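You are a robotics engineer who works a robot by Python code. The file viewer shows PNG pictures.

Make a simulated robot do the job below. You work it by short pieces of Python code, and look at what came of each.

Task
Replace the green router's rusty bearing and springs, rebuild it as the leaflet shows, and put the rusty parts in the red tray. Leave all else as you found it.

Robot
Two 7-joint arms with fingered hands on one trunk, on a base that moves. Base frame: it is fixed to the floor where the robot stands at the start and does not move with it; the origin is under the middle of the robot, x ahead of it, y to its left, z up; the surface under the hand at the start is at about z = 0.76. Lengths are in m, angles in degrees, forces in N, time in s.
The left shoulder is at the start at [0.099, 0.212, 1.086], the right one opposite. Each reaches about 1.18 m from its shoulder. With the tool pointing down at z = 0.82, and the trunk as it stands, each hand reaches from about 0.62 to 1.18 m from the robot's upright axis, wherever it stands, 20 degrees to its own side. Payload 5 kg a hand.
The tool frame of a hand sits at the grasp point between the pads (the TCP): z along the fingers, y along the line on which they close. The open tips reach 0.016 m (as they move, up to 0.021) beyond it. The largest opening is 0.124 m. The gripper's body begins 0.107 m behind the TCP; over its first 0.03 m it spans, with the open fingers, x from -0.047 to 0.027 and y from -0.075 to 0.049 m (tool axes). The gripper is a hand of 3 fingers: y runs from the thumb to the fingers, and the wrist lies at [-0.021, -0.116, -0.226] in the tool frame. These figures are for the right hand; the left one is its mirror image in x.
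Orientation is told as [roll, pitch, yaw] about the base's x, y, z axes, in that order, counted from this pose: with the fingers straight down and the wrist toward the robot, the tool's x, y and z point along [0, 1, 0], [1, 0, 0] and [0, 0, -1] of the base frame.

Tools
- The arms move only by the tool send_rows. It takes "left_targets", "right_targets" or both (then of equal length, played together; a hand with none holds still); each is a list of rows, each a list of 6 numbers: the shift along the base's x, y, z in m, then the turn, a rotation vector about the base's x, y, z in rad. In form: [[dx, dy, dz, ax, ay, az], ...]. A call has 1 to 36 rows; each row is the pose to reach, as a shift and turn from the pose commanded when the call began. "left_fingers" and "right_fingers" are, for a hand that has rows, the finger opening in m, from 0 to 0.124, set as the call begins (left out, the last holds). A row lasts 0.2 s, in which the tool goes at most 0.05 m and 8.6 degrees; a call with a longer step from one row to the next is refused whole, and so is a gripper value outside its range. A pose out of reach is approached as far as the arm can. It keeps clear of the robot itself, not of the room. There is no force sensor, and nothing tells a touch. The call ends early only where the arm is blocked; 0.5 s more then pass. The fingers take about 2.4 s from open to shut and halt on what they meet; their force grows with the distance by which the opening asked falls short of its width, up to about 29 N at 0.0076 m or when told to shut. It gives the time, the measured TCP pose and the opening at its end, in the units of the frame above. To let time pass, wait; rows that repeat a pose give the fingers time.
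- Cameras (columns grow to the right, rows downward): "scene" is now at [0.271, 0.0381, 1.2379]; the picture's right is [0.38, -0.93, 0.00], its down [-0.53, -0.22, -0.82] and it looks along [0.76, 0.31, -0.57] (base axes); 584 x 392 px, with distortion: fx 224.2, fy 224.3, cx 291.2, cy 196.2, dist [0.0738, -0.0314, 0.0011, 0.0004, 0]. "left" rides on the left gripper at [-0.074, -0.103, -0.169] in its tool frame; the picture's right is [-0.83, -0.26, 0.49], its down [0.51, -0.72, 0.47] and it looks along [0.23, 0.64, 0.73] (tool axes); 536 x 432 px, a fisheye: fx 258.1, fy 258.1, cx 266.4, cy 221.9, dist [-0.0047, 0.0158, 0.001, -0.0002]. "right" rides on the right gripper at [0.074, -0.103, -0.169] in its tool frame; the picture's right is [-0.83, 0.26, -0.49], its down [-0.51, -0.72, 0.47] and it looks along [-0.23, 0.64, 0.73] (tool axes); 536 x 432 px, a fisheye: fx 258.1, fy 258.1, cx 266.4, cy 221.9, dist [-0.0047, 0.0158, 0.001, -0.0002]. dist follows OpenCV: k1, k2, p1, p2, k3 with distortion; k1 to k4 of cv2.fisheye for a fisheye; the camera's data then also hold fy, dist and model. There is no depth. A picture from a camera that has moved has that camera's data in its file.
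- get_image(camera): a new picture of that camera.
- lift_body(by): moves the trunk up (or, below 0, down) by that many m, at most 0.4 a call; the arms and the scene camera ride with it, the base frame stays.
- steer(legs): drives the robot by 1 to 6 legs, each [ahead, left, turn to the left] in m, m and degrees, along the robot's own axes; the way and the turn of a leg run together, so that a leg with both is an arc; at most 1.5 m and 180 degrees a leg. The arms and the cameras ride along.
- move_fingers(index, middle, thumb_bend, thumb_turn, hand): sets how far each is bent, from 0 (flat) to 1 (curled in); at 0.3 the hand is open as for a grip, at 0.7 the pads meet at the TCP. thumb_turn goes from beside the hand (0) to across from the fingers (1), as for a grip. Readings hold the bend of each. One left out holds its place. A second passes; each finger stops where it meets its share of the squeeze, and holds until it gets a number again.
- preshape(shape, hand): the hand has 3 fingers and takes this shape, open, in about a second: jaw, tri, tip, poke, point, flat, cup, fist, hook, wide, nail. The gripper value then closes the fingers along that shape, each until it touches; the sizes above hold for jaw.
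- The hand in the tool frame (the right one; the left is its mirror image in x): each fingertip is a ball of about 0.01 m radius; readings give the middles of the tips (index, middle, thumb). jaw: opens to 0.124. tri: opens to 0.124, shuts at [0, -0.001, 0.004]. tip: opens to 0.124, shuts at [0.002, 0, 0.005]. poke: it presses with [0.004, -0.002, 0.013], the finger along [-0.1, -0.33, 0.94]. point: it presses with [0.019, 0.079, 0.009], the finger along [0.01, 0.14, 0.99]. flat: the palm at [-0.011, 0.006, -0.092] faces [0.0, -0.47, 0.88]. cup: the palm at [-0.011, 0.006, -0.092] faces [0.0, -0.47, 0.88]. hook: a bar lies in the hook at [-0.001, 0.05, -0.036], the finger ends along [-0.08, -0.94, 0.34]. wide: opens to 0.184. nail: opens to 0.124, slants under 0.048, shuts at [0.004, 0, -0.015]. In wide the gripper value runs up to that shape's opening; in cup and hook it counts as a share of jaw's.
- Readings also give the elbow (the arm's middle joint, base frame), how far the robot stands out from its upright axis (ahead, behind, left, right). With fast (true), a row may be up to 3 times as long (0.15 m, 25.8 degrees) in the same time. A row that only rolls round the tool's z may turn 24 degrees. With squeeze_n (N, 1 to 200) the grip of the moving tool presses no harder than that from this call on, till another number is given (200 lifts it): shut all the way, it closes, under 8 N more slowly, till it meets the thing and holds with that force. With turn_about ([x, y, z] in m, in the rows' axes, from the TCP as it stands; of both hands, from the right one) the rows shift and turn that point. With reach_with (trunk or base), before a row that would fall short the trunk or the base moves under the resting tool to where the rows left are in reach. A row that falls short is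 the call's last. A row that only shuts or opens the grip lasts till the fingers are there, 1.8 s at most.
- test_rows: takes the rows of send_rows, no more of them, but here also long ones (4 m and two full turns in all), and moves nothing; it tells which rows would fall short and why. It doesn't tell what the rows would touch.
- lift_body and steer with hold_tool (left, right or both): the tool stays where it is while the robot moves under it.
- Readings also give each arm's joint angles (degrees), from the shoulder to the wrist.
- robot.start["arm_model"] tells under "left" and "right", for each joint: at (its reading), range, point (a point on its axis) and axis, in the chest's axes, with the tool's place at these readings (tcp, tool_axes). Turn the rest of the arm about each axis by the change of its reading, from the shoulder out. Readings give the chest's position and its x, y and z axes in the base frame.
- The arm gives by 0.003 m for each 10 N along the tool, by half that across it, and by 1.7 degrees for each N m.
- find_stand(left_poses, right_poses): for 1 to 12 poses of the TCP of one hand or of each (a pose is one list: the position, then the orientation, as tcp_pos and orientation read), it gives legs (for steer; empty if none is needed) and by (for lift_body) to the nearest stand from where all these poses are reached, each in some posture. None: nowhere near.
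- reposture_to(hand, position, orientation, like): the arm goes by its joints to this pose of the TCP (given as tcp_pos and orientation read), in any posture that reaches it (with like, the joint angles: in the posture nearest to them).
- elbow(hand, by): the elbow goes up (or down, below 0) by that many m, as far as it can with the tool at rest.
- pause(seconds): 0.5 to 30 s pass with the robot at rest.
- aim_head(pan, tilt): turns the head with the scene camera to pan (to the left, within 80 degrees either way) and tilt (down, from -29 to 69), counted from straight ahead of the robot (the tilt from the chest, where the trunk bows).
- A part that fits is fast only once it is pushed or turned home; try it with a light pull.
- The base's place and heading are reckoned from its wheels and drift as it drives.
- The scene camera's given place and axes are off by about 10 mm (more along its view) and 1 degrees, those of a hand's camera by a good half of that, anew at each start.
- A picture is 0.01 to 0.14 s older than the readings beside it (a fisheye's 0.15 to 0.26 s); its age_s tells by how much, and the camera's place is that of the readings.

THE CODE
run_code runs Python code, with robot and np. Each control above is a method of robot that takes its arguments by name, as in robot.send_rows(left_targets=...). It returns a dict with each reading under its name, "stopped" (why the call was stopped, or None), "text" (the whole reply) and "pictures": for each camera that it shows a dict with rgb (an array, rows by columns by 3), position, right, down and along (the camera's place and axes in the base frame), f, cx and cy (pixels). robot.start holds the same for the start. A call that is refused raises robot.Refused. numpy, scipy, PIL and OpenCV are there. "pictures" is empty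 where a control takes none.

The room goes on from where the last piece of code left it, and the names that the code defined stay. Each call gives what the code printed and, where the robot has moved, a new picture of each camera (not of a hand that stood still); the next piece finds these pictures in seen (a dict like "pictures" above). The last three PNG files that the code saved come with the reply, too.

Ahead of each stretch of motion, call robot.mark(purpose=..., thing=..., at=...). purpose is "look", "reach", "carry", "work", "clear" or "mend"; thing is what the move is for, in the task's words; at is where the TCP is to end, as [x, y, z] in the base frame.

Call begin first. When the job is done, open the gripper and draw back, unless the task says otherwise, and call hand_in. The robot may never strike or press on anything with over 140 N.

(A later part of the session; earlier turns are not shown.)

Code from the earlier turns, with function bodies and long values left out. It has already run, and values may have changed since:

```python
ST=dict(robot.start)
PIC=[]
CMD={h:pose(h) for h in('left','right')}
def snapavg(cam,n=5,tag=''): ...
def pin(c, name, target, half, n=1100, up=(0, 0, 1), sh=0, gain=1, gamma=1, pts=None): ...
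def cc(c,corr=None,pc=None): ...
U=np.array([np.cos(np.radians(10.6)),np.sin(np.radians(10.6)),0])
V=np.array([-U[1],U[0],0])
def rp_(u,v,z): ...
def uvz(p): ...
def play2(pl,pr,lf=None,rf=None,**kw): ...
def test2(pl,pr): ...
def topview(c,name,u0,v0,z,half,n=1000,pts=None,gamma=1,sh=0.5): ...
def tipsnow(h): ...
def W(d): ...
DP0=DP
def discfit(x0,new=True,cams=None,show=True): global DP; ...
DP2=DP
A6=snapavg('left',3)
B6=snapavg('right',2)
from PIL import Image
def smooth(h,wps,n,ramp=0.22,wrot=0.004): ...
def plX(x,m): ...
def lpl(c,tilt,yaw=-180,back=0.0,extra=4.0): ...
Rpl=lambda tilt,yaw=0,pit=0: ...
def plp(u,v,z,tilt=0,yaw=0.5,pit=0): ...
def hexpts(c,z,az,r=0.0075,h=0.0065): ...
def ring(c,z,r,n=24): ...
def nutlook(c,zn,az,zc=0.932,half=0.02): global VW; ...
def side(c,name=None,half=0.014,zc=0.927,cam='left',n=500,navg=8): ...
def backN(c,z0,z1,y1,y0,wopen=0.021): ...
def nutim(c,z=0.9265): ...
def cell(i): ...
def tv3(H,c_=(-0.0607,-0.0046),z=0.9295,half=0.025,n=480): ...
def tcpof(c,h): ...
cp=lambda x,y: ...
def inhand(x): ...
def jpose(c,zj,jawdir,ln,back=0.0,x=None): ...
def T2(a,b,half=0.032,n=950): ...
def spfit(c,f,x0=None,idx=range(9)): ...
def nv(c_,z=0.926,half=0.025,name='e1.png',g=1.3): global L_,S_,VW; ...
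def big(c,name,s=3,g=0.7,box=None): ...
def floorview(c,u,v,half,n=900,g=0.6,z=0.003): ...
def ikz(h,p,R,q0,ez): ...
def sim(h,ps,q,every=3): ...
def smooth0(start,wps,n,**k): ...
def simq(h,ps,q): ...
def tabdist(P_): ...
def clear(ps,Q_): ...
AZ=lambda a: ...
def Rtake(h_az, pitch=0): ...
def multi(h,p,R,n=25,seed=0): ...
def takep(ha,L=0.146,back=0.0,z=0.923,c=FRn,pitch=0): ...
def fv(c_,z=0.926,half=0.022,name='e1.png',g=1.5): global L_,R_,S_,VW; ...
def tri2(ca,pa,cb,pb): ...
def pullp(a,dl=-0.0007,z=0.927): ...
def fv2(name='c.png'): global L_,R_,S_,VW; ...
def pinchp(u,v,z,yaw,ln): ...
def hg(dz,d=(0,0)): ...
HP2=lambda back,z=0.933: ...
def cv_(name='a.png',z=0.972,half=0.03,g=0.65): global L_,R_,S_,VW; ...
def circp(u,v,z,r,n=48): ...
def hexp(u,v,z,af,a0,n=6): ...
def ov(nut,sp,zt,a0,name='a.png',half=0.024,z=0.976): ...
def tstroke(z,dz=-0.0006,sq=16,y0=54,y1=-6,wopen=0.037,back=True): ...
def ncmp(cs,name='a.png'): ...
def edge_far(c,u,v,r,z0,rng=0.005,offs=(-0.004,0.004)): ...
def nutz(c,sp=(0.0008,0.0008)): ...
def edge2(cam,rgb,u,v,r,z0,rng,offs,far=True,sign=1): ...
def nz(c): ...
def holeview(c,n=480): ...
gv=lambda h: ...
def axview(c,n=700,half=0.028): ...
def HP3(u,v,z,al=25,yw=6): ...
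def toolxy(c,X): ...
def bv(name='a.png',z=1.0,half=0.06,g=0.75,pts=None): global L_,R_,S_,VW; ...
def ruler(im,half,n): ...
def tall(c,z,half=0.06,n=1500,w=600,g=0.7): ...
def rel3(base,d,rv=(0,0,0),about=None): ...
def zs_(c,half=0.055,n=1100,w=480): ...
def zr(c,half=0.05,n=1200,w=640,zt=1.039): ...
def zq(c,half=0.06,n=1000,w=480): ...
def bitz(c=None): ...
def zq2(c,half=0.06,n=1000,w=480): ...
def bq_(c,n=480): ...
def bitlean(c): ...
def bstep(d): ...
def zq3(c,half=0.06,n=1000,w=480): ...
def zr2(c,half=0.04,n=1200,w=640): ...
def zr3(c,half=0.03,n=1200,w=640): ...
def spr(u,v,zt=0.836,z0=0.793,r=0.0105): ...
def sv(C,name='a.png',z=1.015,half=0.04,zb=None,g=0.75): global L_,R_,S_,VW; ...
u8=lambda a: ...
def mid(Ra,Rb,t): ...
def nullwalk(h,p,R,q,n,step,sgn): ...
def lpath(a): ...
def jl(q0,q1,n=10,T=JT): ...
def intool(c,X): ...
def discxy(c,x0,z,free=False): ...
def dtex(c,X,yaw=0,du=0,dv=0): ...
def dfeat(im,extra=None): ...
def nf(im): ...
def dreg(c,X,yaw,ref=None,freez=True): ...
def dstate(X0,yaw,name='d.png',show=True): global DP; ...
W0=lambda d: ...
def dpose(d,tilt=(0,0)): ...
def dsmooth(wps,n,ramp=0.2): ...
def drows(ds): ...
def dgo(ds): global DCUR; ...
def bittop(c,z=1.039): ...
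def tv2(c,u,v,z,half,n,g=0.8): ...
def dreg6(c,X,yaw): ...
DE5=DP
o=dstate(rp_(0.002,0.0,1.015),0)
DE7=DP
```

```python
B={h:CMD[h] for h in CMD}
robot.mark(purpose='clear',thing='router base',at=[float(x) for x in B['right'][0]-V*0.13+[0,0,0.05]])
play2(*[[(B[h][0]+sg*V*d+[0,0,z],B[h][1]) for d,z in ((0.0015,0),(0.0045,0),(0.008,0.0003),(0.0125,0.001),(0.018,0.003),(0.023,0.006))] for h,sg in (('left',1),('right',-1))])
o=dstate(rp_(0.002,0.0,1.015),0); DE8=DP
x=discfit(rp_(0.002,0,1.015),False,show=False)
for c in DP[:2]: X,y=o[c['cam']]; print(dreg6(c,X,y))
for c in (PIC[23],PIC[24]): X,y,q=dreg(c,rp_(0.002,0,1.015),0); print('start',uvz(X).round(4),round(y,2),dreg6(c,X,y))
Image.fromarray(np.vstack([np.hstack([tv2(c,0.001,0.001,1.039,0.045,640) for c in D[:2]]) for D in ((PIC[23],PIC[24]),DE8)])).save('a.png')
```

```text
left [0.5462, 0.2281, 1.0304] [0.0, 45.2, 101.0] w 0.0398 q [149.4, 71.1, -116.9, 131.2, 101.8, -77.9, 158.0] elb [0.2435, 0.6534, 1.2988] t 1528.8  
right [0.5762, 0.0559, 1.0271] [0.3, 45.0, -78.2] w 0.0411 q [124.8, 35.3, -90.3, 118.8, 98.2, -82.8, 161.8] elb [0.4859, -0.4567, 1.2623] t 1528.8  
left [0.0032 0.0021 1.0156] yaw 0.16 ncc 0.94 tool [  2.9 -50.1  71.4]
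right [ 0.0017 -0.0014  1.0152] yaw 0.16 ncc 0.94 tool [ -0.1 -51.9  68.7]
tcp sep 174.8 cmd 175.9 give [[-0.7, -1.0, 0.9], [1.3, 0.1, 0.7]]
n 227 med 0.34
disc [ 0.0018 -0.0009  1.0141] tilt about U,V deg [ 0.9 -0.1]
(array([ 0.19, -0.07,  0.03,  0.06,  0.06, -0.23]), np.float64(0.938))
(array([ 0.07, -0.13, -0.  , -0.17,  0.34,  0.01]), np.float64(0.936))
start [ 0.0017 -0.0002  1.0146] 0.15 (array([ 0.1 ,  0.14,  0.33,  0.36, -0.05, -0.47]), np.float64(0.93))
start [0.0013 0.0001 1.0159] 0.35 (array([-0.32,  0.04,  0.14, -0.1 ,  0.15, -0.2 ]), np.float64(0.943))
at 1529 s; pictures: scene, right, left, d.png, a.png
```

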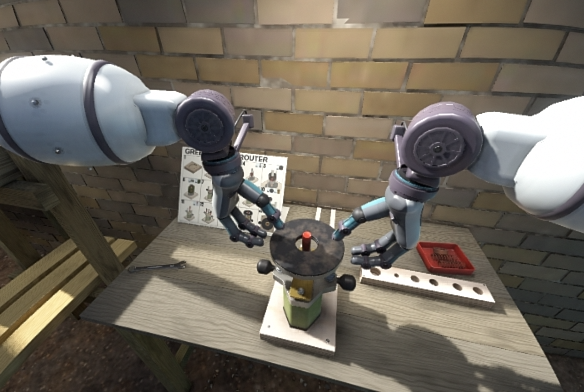

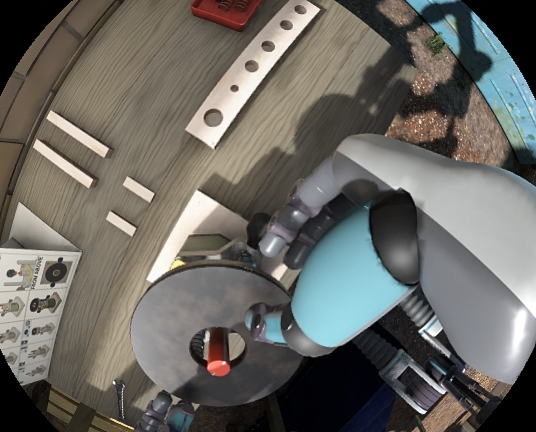

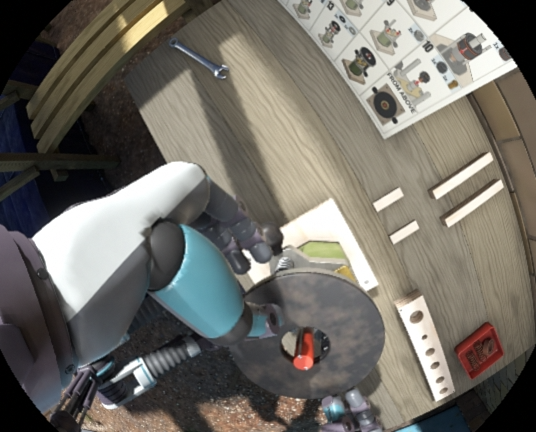

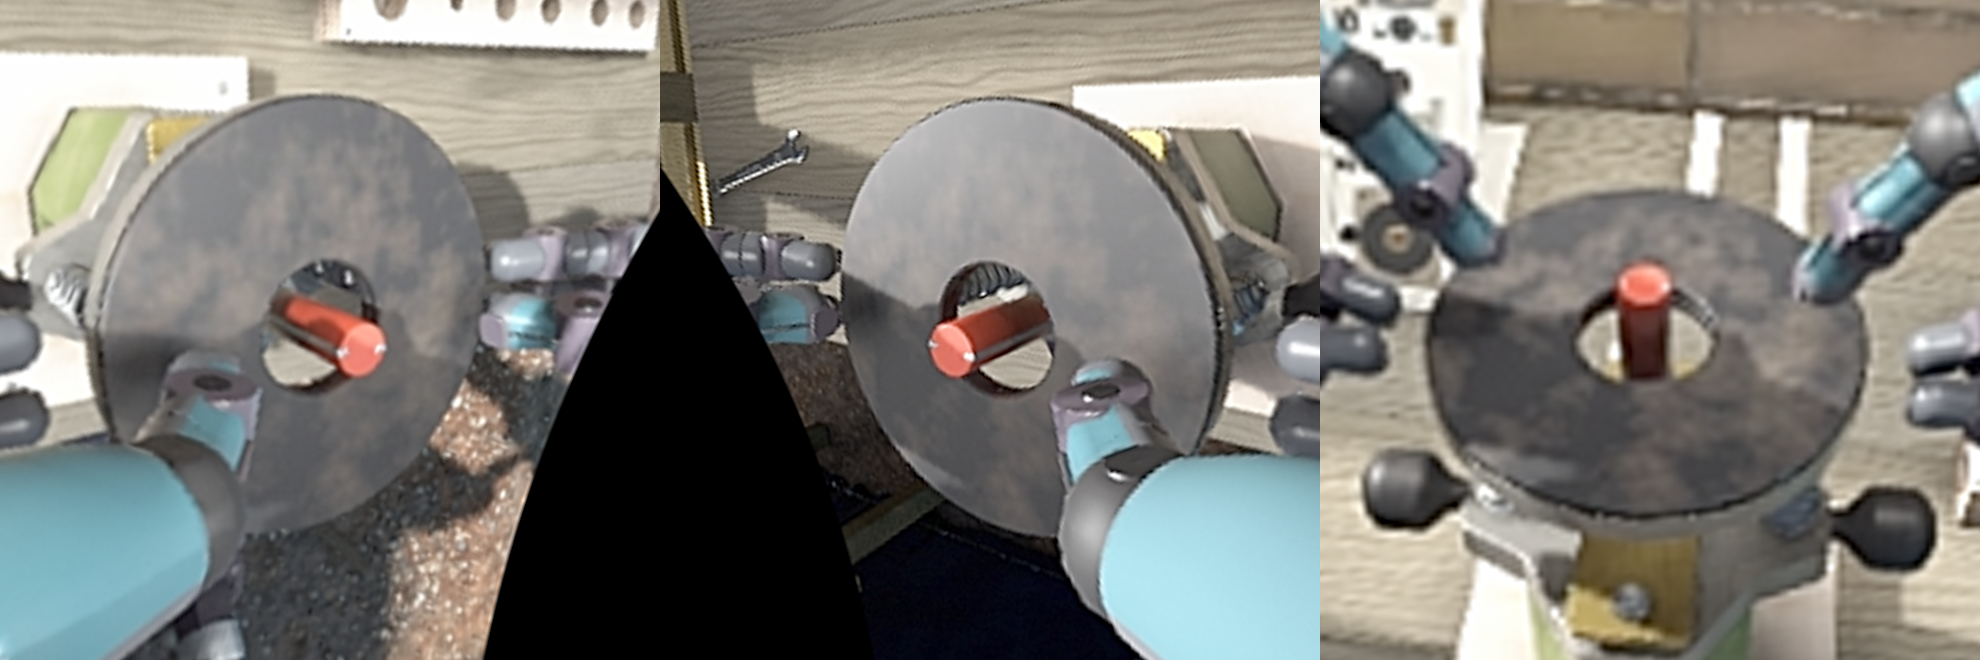

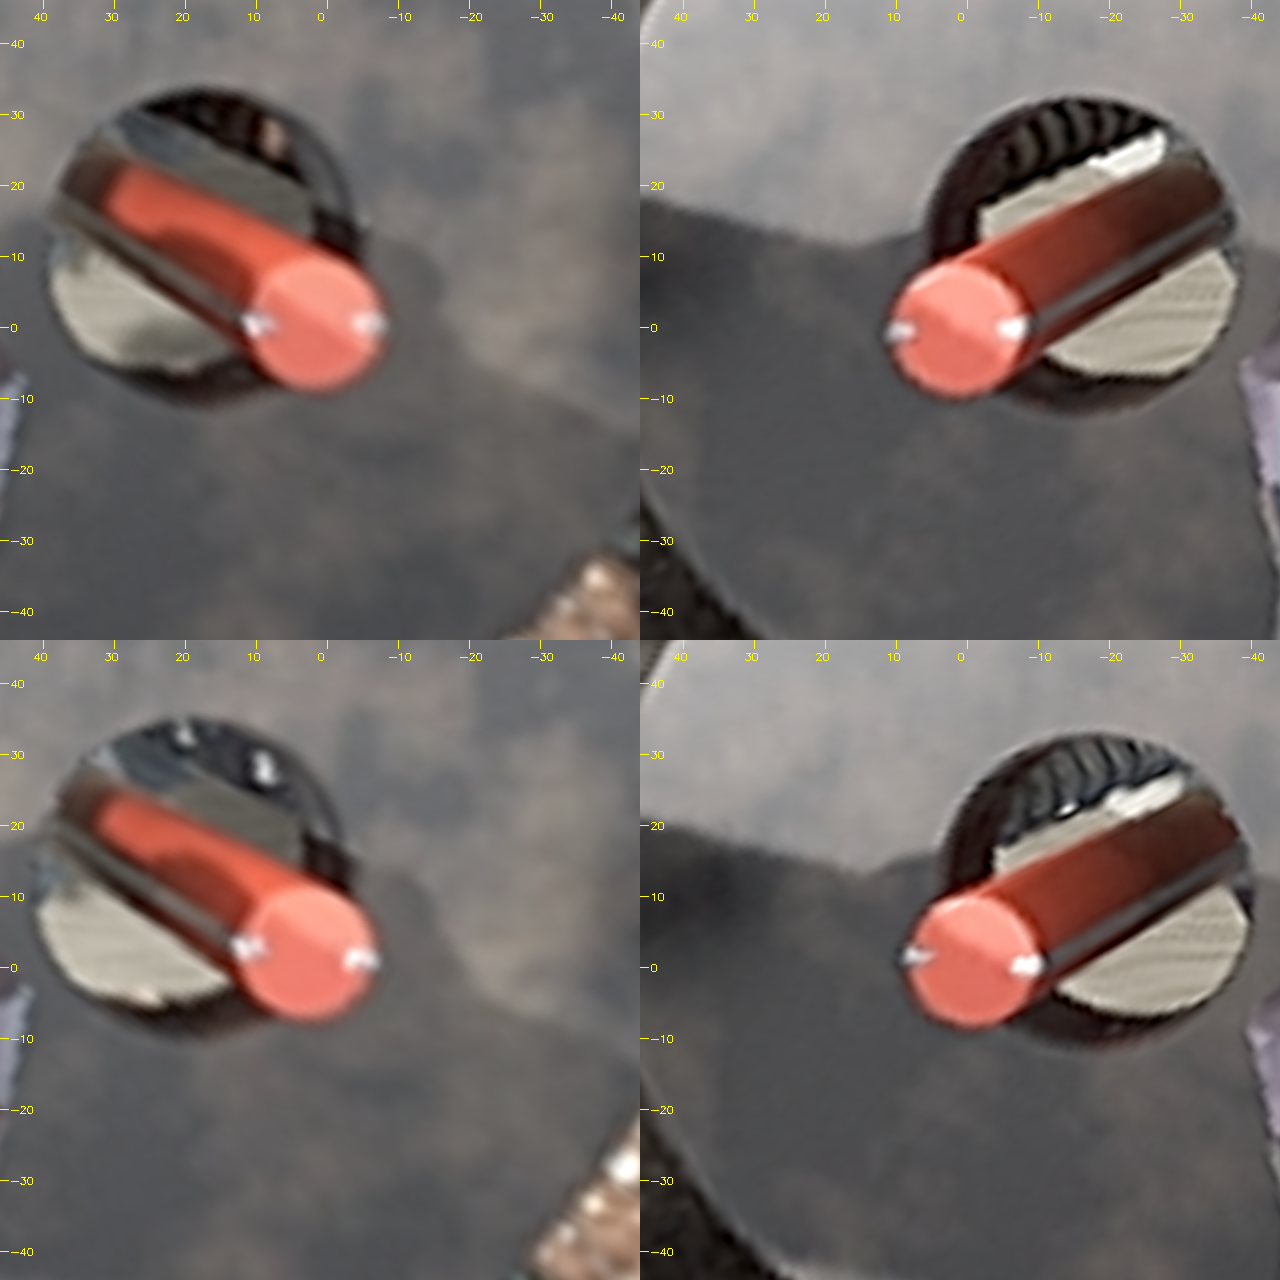

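```python
pl,pr=[smooth(h,[(CMD[h][0]+sg*V*0.05+[0,0,0.022],CMD[h][1]),(CMD[h][0]+sg*V*0.125+U*0.0+[0,0,0.045],CMD[h][1])],11,ramp=0.35) for h,sg in (('left',1),('right',-1))]
sim('left',pl,ST['left_joint angles'],10); sim('right',pr,ST['right_joint angles'],10)
robot.mark(purpose='clear',thing='router base',at=[float(x) for x in pr[-1][0]])
if test2(pl,pr):
    play2(pl,pr,lf=0.09,rf=0.09)
    F={k:snapavg(k,8) for k in ('left','right','scene')}; FL,FR,FS=[cc(F[k]) for k in ('left','right','scene')]
    Image.fromarray(np.hstack([pin(c,None,rp_(0,0,0.94),0.14,660,sh=0.7,gamma=0.75) for c in (FL,FS,FR)])).save('a.png')
    Image.fromarray(np.hstack([pin(c,None,rp_(0.263,-0.427,0.78),0.085,660,sh=0.7,gamma=0.7) for c in (FL,FS,FR)])).save('b.png')
    Image.fromarray(np.hstack([topview(c,None,0.15,0.0,0.763,0.6,980,gamma=0.8) for c in (cc(PIC[4]),FS)])).save('c.png')
```

```text
[ 149.   71. -117.  131.  102.  -78.  158.] 0.0 elb [-0.22  0.56  1.3 ] wr [-0.02  0.17  1.27] tcp [0.01 0.09 1.03] yaw 91
[ 155.   86. -114.  127.  104.  -92.  143.] 0.0 elb [-0.31  0.61  1.25] wr [-0.02  0.29  1.32] tcp [0.01 0.21 1.07] yaw 91
[125.  36. -90. 119.  98. -83. 162.] 0.0 elb [-0.18 -0.58  1.26] wr [-0.02 -0.17  1.27] tcp [ 0.   -0.09  1.03] yaw -89
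[127.  49. -88. 119. 103. -88. 149.] 0.0 elb [-0.27 -0.65  1.27] wr [-0.02 -0.29  1.31] tcp [ 0.   -0.21  1.07] yaw -89
11 every row is in reach
left fingertips at the last pose, as now bent (base frame): [[0.529, 0.371, 1.05], [0.505, 0.366, 1.05], [0.528, 0.328, 1.094]]
right fingertips at the last pose, as now bent (base frame): [[0.612, -0.082, 1.048], [0.587, -0.087, 1.048], [0.595, -0.043, 1.092]]
left [0.5252, 0.3524, 1.0748] [0.0, 45.2, 101.0] w 0.089 q [150.0, 86.2, -109.0, 127.2, 104.1, -92.0, 142.9] elb [0.1392, 0.6869, 1.2458] t 1531.4  
right [0.5987, -0.0658, 1.0733] [0.3, 45.0, -78.2] w 0.0916 q [126.2, 49.0, -86.6, 119.1, 102.7, -88.6, 149.2] elb [0.4144, -0.549, 1.2686] t 1531.4
at 1531 s; pictures: scene, right, left, a.png, b.png, c.png
```

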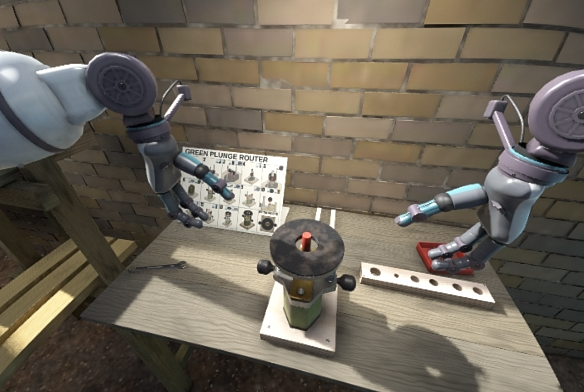

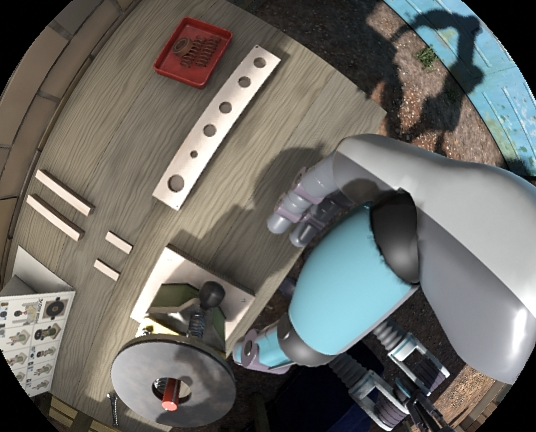

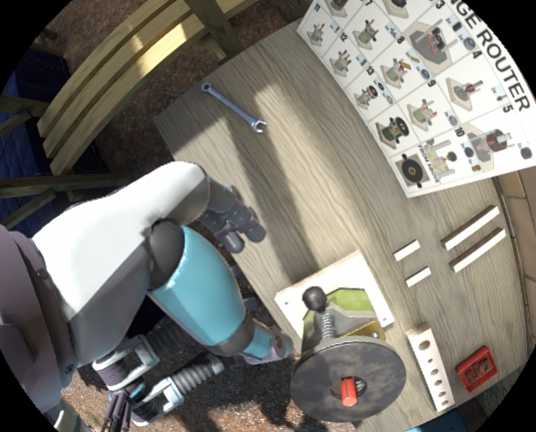

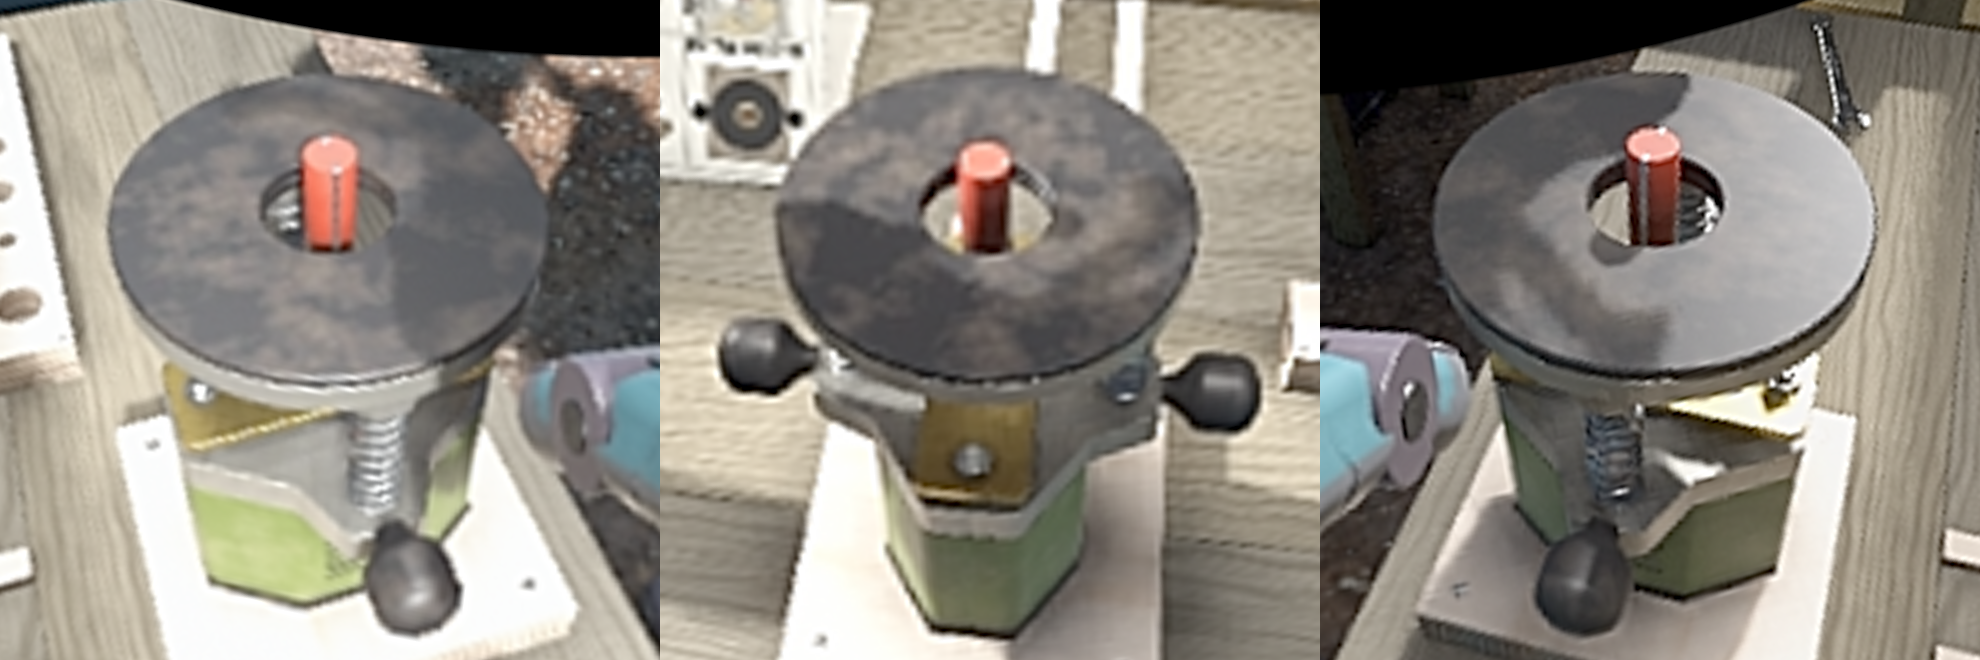

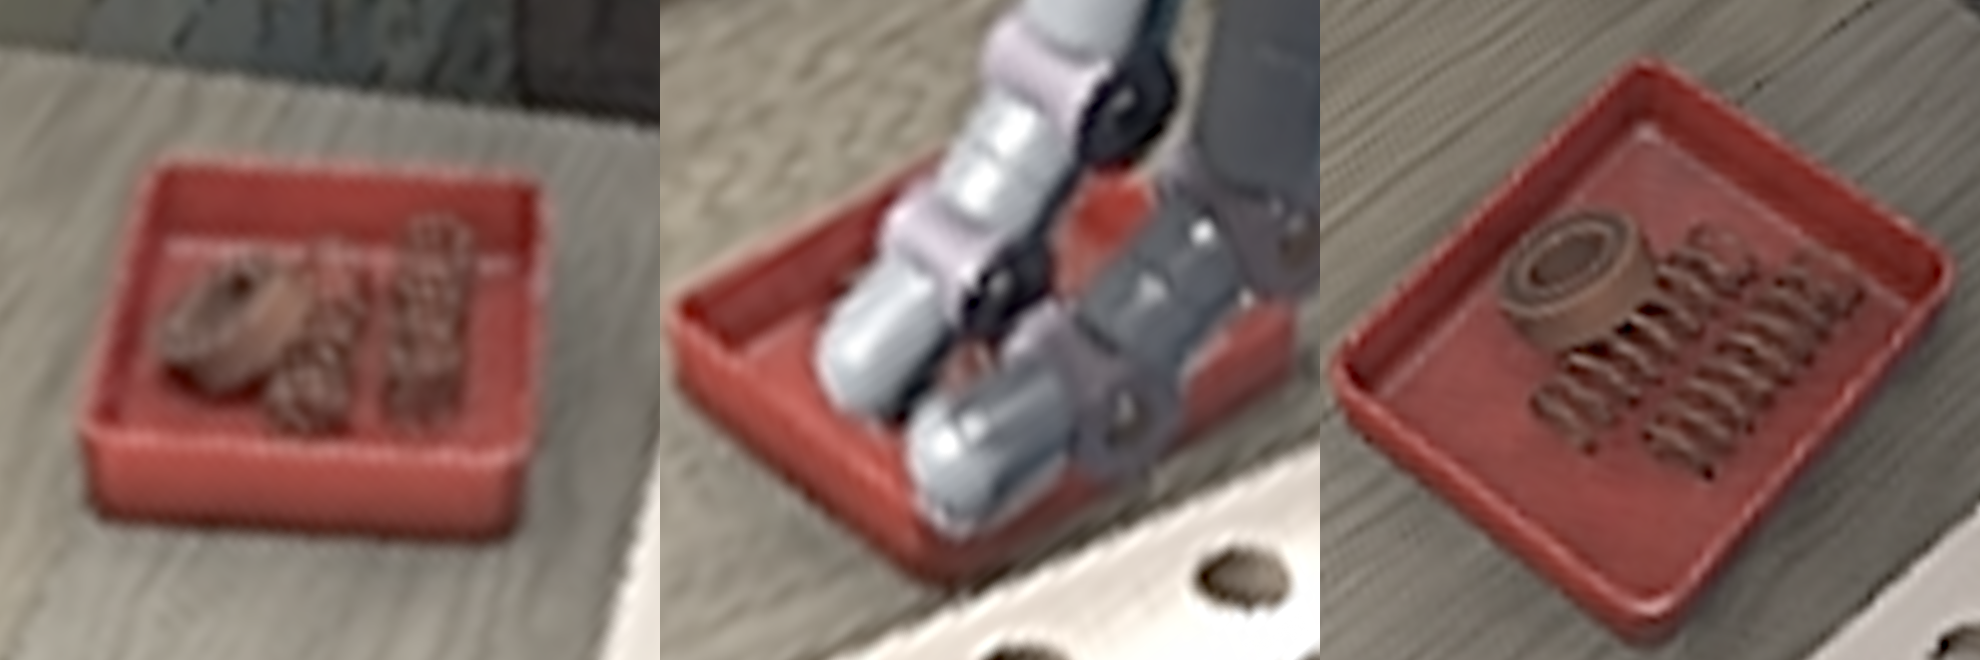

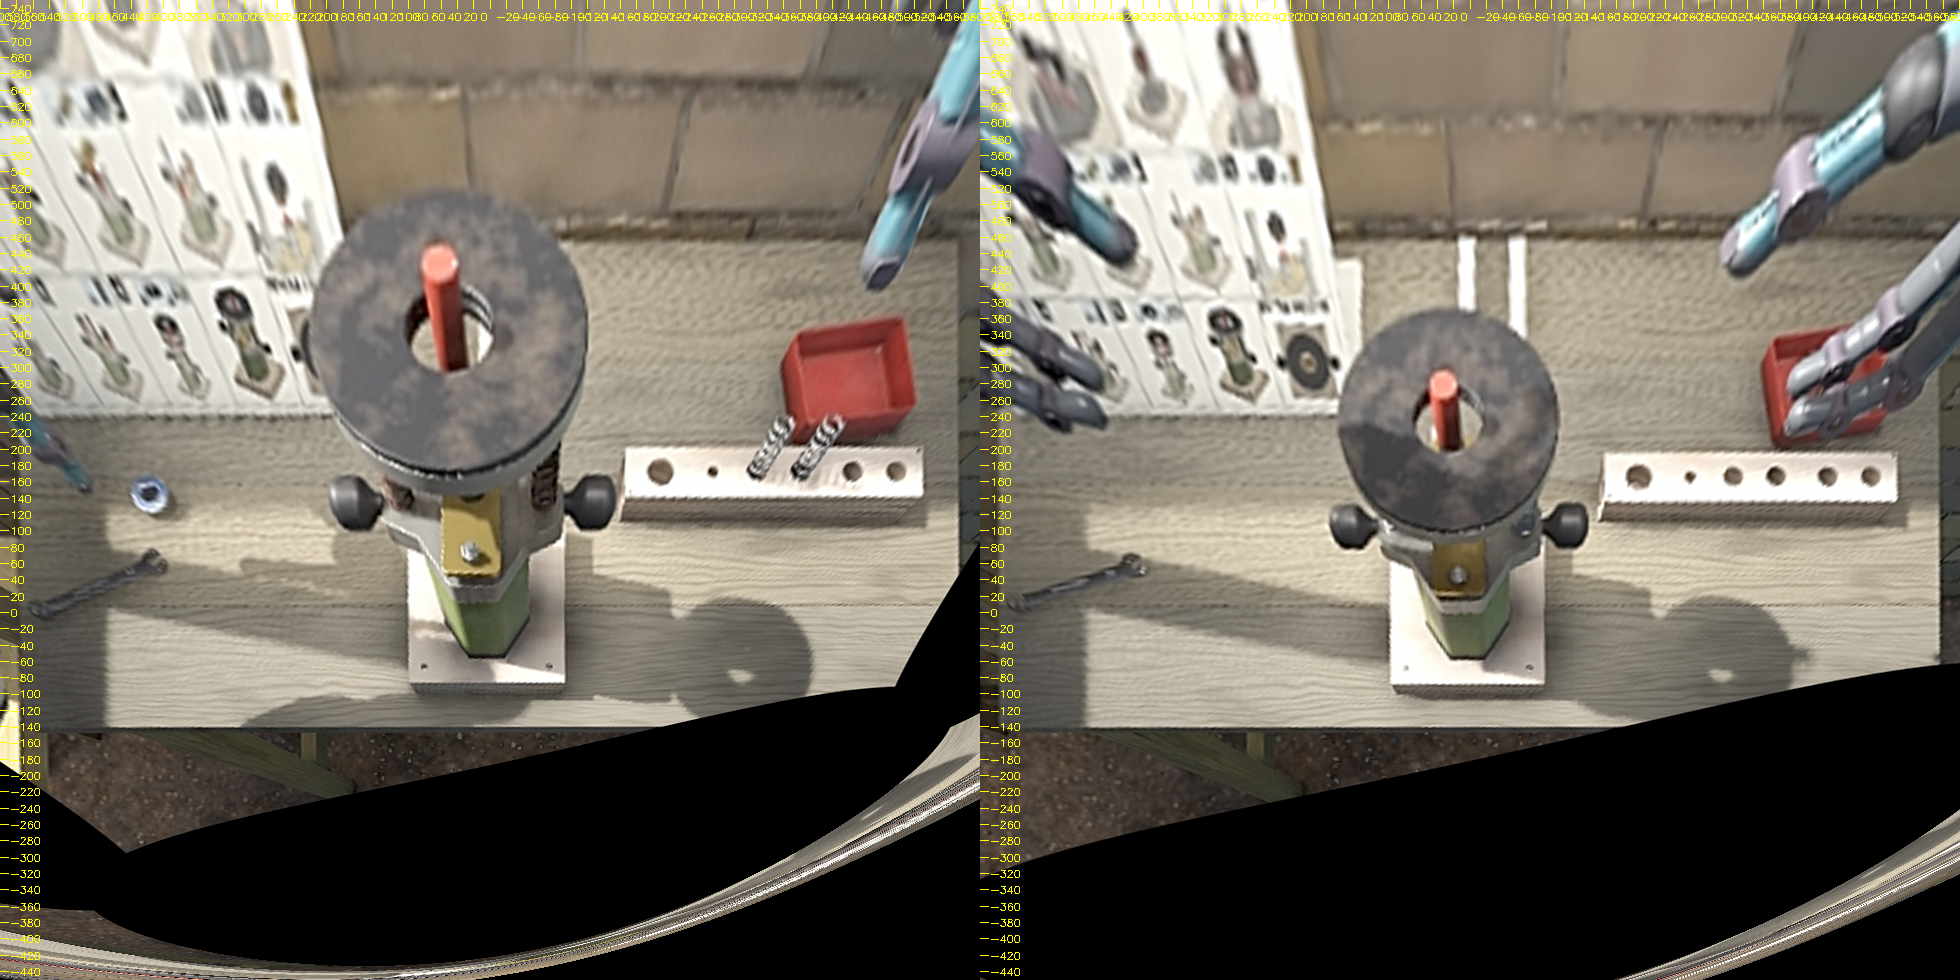

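```python
Image.fromarray(np.hstack([topview(c,None,0.2,0.25,0.763,0.36,980,gamma=0.85) for c in (cc(PIC[23]),FL)])).save('a.png')
pin(FL,'b.png',rp_(0.29,0.27,0.86),0.2,1500,sh=0.8,gamma=1.3)
print(ST['left_gripper_width'],ST['right_gripper_width'],[uvz(t).round(3).tolist() for h in ('left','right') for t in tipsnow(h)])
```

```text
0.089 0.0916 [[0.017, 0.249, 1.033], [-0.009, 0.249, 1.032], [0.008, 0.172, 1.111], [0.014, -0.246, 1.032], [-0.012, -0.247, 1.031], [0.002, -0.168, 1.11]]
at 1531 s; pictures: a.png, b.png
```

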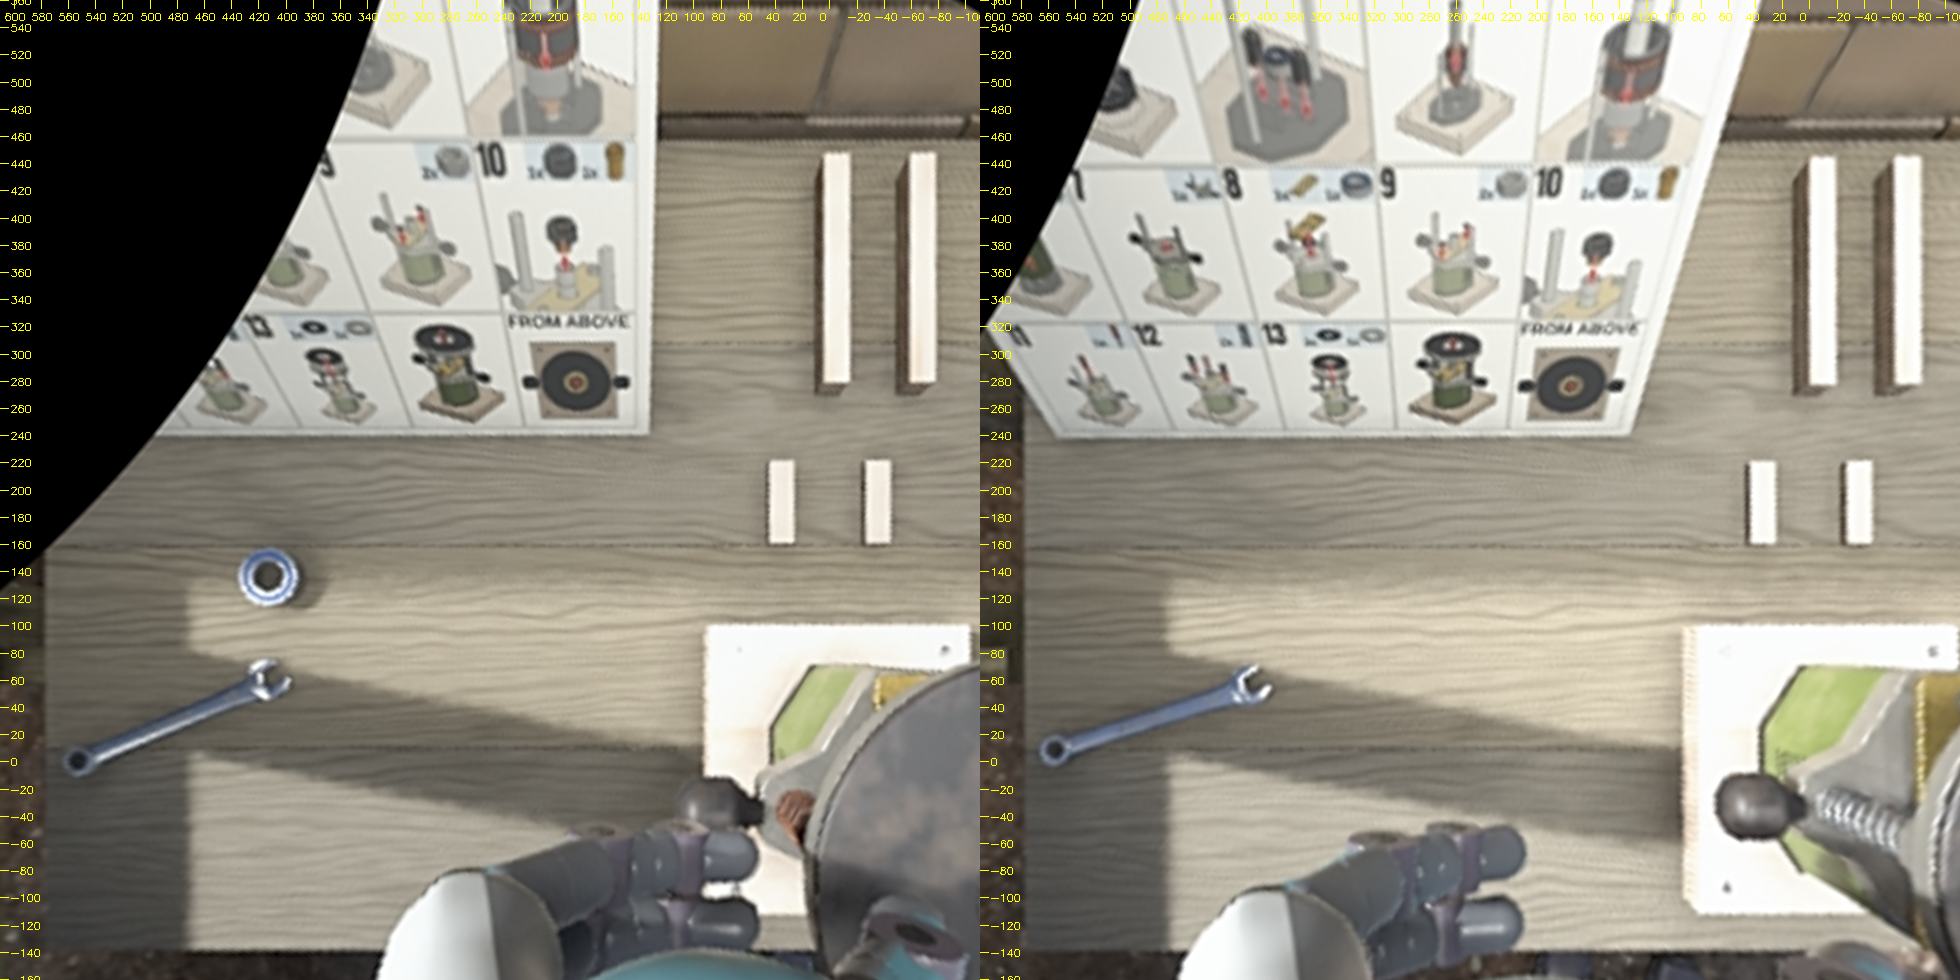

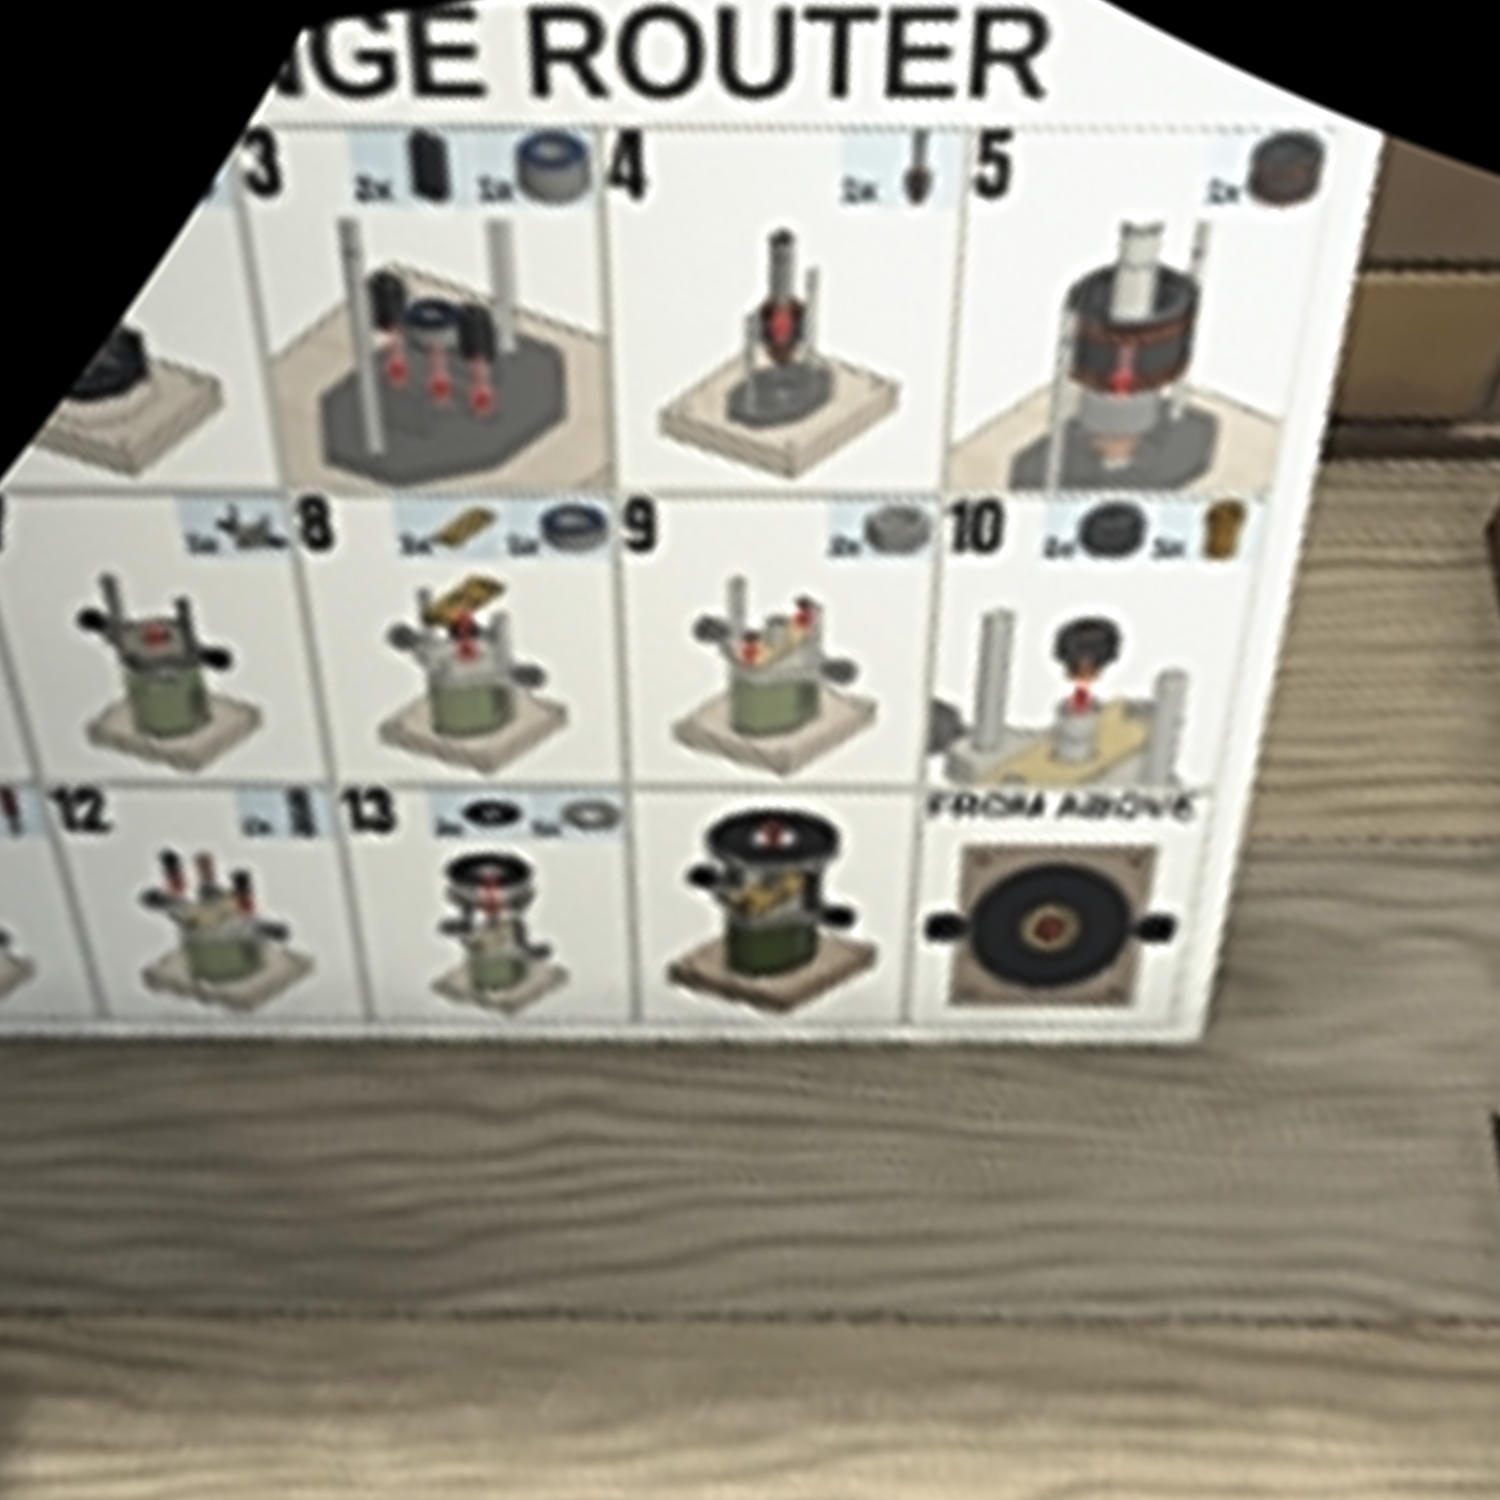

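```python
L=[(c['id'],c['cam'],c['st']['clock'],uvz(c['position']).round(2).tolist()) for c in PIC if 104<c['st']['clock']<135 or 1254<c['st']['clock']<1300]
print(L)
idx=[i for i in range(60,452) if 'collet' in cell(i)]; print(idx)
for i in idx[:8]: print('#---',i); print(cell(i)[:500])
```

```text
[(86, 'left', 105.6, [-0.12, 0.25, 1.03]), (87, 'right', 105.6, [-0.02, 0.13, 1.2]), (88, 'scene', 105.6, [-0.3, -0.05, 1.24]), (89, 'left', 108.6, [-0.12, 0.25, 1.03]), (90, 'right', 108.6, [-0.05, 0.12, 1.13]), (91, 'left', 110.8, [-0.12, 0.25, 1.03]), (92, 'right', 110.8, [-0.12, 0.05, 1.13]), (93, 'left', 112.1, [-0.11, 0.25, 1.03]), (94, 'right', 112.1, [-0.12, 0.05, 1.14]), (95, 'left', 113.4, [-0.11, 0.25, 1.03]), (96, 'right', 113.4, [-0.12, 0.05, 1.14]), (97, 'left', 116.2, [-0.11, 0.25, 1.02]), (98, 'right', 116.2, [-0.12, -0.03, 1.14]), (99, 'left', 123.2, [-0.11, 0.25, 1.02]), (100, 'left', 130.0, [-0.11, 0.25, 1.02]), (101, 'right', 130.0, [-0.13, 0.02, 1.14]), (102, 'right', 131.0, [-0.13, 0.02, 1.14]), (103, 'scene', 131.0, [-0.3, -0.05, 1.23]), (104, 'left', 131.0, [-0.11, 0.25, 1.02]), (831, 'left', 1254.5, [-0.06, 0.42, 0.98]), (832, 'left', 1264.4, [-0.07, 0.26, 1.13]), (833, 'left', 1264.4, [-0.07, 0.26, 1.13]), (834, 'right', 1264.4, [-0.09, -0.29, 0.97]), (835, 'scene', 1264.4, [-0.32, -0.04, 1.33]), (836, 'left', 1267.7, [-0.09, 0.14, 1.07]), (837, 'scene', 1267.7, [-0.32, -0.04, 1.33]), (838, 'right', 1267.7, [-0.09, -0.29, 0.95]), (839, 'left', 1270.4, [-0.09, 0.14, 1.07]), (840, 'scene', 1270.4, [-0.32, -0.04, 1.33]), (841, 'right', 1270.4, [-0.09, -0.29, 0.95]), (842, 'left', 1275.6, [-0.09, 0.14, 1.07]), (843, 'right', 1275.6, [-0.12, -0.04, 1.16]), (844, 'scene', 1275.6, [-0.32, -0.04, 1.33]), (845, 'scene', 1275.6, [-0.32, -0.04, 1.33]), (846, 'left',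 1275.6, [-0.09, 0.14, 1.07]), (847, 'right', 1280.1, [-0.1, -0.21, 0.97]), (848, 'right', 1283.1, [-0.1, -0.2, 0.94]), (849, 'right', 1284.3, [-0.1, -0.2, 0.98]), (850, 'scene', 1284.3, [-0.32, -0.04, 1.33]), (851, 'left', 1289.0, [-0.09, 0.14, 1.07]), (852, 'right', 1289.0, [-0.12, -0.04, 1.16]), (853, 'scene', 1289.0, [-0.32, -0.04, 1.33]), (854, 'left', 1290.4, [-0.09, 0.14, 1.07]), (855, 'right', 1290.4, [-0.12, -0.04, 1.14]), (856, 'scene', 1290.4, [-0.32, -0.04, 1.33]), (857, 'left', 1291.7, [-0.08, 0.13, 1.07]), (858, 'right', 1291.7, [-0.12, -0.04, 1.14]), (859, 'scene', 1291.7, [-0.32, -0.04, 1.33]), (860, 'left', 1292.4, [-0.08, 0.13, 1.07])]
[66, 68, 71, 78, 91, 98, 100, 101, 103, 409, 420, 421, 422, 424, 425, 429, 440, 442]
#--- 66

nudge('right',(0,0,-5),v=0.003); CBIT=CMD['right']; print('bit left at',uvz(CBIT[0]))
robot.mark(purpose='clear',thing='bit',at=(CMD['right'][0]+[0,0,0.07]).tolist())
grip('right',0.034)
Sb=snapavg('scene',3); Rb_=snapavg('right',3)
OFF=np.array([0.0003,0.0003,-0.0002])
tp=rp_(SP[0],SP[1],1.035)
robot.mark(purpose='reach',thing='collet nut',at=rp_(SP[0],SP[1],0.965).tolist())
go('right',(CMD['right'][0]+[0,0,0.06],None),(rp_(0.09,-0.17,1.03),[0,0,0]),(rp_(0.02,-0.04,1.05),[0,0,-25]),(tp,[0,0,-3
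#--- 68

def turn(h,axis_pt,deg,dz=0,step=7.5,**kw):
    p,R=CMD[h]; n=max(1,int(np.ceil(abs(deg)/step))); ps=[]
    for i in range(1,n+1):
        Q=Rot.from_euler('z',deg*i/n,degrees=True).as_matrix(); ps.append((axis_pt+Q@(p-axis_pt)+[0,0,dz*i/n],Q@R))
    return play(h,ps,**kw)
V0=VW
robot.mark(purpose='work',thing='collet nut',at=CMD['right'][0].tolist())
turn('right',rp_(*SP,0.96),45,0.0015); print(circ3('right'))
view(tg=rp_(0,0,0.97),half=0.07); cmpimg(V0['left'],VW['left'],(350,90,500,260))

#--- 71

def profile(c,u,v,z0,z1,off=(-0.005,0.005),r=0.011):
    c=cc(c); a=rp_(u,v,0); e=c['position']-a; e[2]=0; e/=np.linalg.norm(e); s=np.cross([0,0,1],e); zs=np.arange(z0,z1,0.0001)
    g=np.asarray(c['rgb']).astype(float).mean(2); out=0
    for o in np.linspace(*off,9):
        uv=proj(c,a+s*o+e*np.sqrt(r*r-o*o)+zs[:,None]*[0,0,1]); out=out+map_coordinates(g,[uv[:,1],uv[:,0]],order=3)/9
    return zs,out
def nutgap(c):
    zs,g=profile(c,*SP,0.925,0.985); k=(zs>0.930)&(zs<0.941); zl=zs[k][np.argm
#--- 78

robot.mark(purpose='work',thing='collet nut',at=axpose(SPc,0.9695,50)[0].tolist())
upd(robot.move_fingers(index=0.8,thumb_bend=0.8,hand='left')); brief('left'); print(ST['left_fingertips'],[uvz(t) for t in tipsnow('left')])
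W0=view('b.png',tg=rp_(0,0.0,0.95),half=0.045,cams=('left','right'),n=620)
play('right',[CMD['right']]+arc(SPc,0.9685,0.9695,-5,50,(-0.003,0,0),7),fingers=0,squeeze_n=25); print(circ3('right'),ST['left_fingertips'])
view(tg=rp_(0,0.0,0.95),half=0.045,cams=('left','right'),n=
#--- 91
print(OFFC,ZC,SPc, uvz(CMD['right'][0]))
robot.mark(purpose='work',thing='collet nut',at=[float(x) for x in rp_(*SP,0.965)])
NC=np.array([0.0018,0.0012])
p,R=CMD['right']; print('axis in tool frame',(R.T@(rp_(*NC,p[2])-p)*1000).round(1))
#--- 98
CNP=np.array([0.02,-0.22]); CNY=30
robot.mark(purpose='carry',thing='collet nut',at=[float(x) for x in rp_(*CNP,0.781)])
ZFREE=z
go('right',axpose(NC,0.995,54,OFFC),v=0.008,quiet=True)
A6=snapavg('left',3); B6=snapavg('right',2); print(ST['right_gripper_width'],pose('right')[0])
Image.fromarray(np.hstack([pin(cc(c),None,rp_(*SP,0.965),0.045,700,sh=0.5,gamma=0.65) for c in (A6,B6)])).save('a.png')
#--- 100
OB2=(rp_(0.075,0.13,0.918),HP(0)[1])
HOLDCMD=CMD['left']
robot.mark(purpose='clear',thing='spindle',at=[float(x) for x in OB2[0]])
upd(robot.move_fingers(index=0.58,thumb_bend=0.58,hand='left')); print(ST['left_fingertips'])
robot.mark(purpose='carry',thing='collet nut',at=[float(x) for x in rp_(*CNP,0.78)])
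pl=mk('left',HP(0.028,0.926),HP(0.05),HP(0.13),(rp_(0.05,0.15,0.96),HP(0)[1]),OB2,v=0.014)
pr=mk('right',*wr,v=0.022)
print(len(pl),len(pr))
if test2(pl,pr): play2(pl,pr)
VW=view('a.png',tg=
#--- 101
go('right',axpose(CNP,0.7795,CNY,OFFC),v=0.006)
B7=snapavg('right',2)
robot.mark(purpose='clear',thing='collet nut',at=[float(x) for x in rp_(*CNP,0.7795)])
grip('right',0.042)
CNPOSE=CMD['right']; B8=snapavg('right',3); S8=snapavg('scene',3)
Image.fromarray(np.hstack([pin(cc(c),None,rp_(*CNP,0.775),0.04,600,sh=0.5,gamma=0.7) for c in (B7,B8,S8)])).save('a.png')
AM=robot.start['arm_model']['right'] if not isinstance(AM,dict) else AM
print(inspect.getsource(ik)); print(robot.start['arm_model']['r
at 1531 s; pictures: none, as the robot has not moved
```

```python
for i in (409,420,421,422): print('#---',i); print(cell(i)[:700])
rows=[[(A6,(0.001,0.001,0.965)),(B6,(0.001,0.001,0.965)),(PIC[836],(0.001,0.001,0.955))],[(PIC[843],(0.001,0.001,0.955)),(PIC[851],(0.001,0.001,0.965)),(PIC[852],(0.001,0.001,0.965))]]
early=[c for c in PIC if 230<c['st']['clock']<275]; print([(c['id'],c['cam'],c['st']['clock']) for c in early])
rows[0][0]=([c for c in early if c['cam']=='left'][-2],(0.001,0.001,0.96)); rows[0][1]=(PIC[603] if False else PIC[833],(0.001,0.001,0.955))
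Image.fromarray(np.vstack([np.hstack([pin(cc(c),None,rp_(*t),0.035,640,sh=0.6,gamma=0.7) for c,t in r]) for r in rows])).save('a.png')
```

```text
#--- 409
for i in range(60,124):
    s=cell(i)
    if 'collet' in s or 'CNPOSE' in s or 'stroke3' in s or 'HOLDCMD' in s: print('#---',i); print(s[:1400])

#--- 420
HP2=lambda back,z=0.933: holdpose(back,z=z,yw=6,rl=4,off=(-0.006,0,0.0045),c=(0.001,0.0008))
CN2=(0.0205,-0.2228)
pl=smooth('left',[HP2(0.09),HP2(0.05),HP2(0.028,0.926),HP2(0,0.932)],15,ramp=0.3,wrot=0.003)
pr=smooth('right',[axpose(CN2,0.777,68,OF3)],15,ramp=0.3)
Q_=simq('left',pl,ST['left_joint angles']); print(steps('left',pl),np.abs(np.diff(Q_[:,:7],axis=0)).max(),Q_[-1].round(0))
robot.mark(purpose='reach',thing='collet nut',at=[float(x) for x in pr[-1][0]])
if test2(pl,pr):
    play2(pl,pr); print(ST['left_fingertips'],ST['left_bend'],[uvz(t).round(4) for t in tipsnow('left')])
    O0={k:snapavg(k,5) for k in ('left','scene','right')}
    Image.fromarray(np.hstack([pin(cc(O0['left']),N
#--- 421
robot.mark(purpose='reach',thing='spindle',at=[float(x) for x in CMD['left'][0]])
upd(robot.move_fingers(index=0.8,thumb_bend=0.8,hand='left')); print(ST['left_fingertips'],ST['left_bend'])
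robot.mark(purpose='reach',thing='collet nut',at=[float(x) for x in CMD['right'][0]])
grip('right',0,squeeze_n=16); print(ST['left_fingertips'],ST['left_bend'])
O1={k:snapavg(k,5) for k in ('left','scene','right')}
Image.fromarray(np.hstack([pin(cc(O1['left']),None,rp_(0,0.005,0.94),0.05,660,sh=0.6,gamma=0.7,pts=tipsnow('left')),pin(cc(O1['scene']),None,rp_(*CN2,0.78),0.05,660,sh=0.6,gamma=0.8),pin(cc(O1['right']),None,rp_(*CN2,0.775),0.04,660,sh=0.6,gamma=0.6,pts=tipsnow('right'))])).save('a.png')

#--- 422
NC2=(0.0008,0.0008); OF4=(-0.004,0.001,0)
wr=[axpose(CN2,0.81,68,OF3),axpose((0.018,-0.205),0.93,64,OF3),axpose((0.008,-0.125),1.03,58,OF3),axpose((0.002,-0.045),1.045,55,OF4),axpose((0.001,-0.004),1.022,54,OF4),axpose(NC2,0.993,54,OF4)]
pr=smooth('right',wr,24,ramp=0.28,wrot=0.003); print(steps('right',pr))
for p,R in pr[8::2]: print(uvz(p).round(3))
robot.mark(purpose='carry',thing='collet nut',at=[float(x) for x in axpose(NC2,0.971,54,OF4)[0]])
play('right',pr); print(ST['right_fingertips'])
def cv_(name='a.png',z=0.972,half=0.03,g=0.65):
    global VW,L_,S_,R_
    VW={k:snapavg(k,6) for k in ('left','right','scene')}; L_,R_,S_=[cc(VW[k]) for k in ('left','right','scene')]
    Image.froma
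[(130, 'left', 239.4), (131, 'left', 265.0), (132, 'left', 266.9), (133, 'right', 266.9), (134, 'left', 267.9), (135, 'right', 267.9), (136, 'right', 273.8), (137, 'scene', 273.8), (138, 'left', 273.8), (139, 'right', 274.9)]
at 1531 s; pictures: a.png
```

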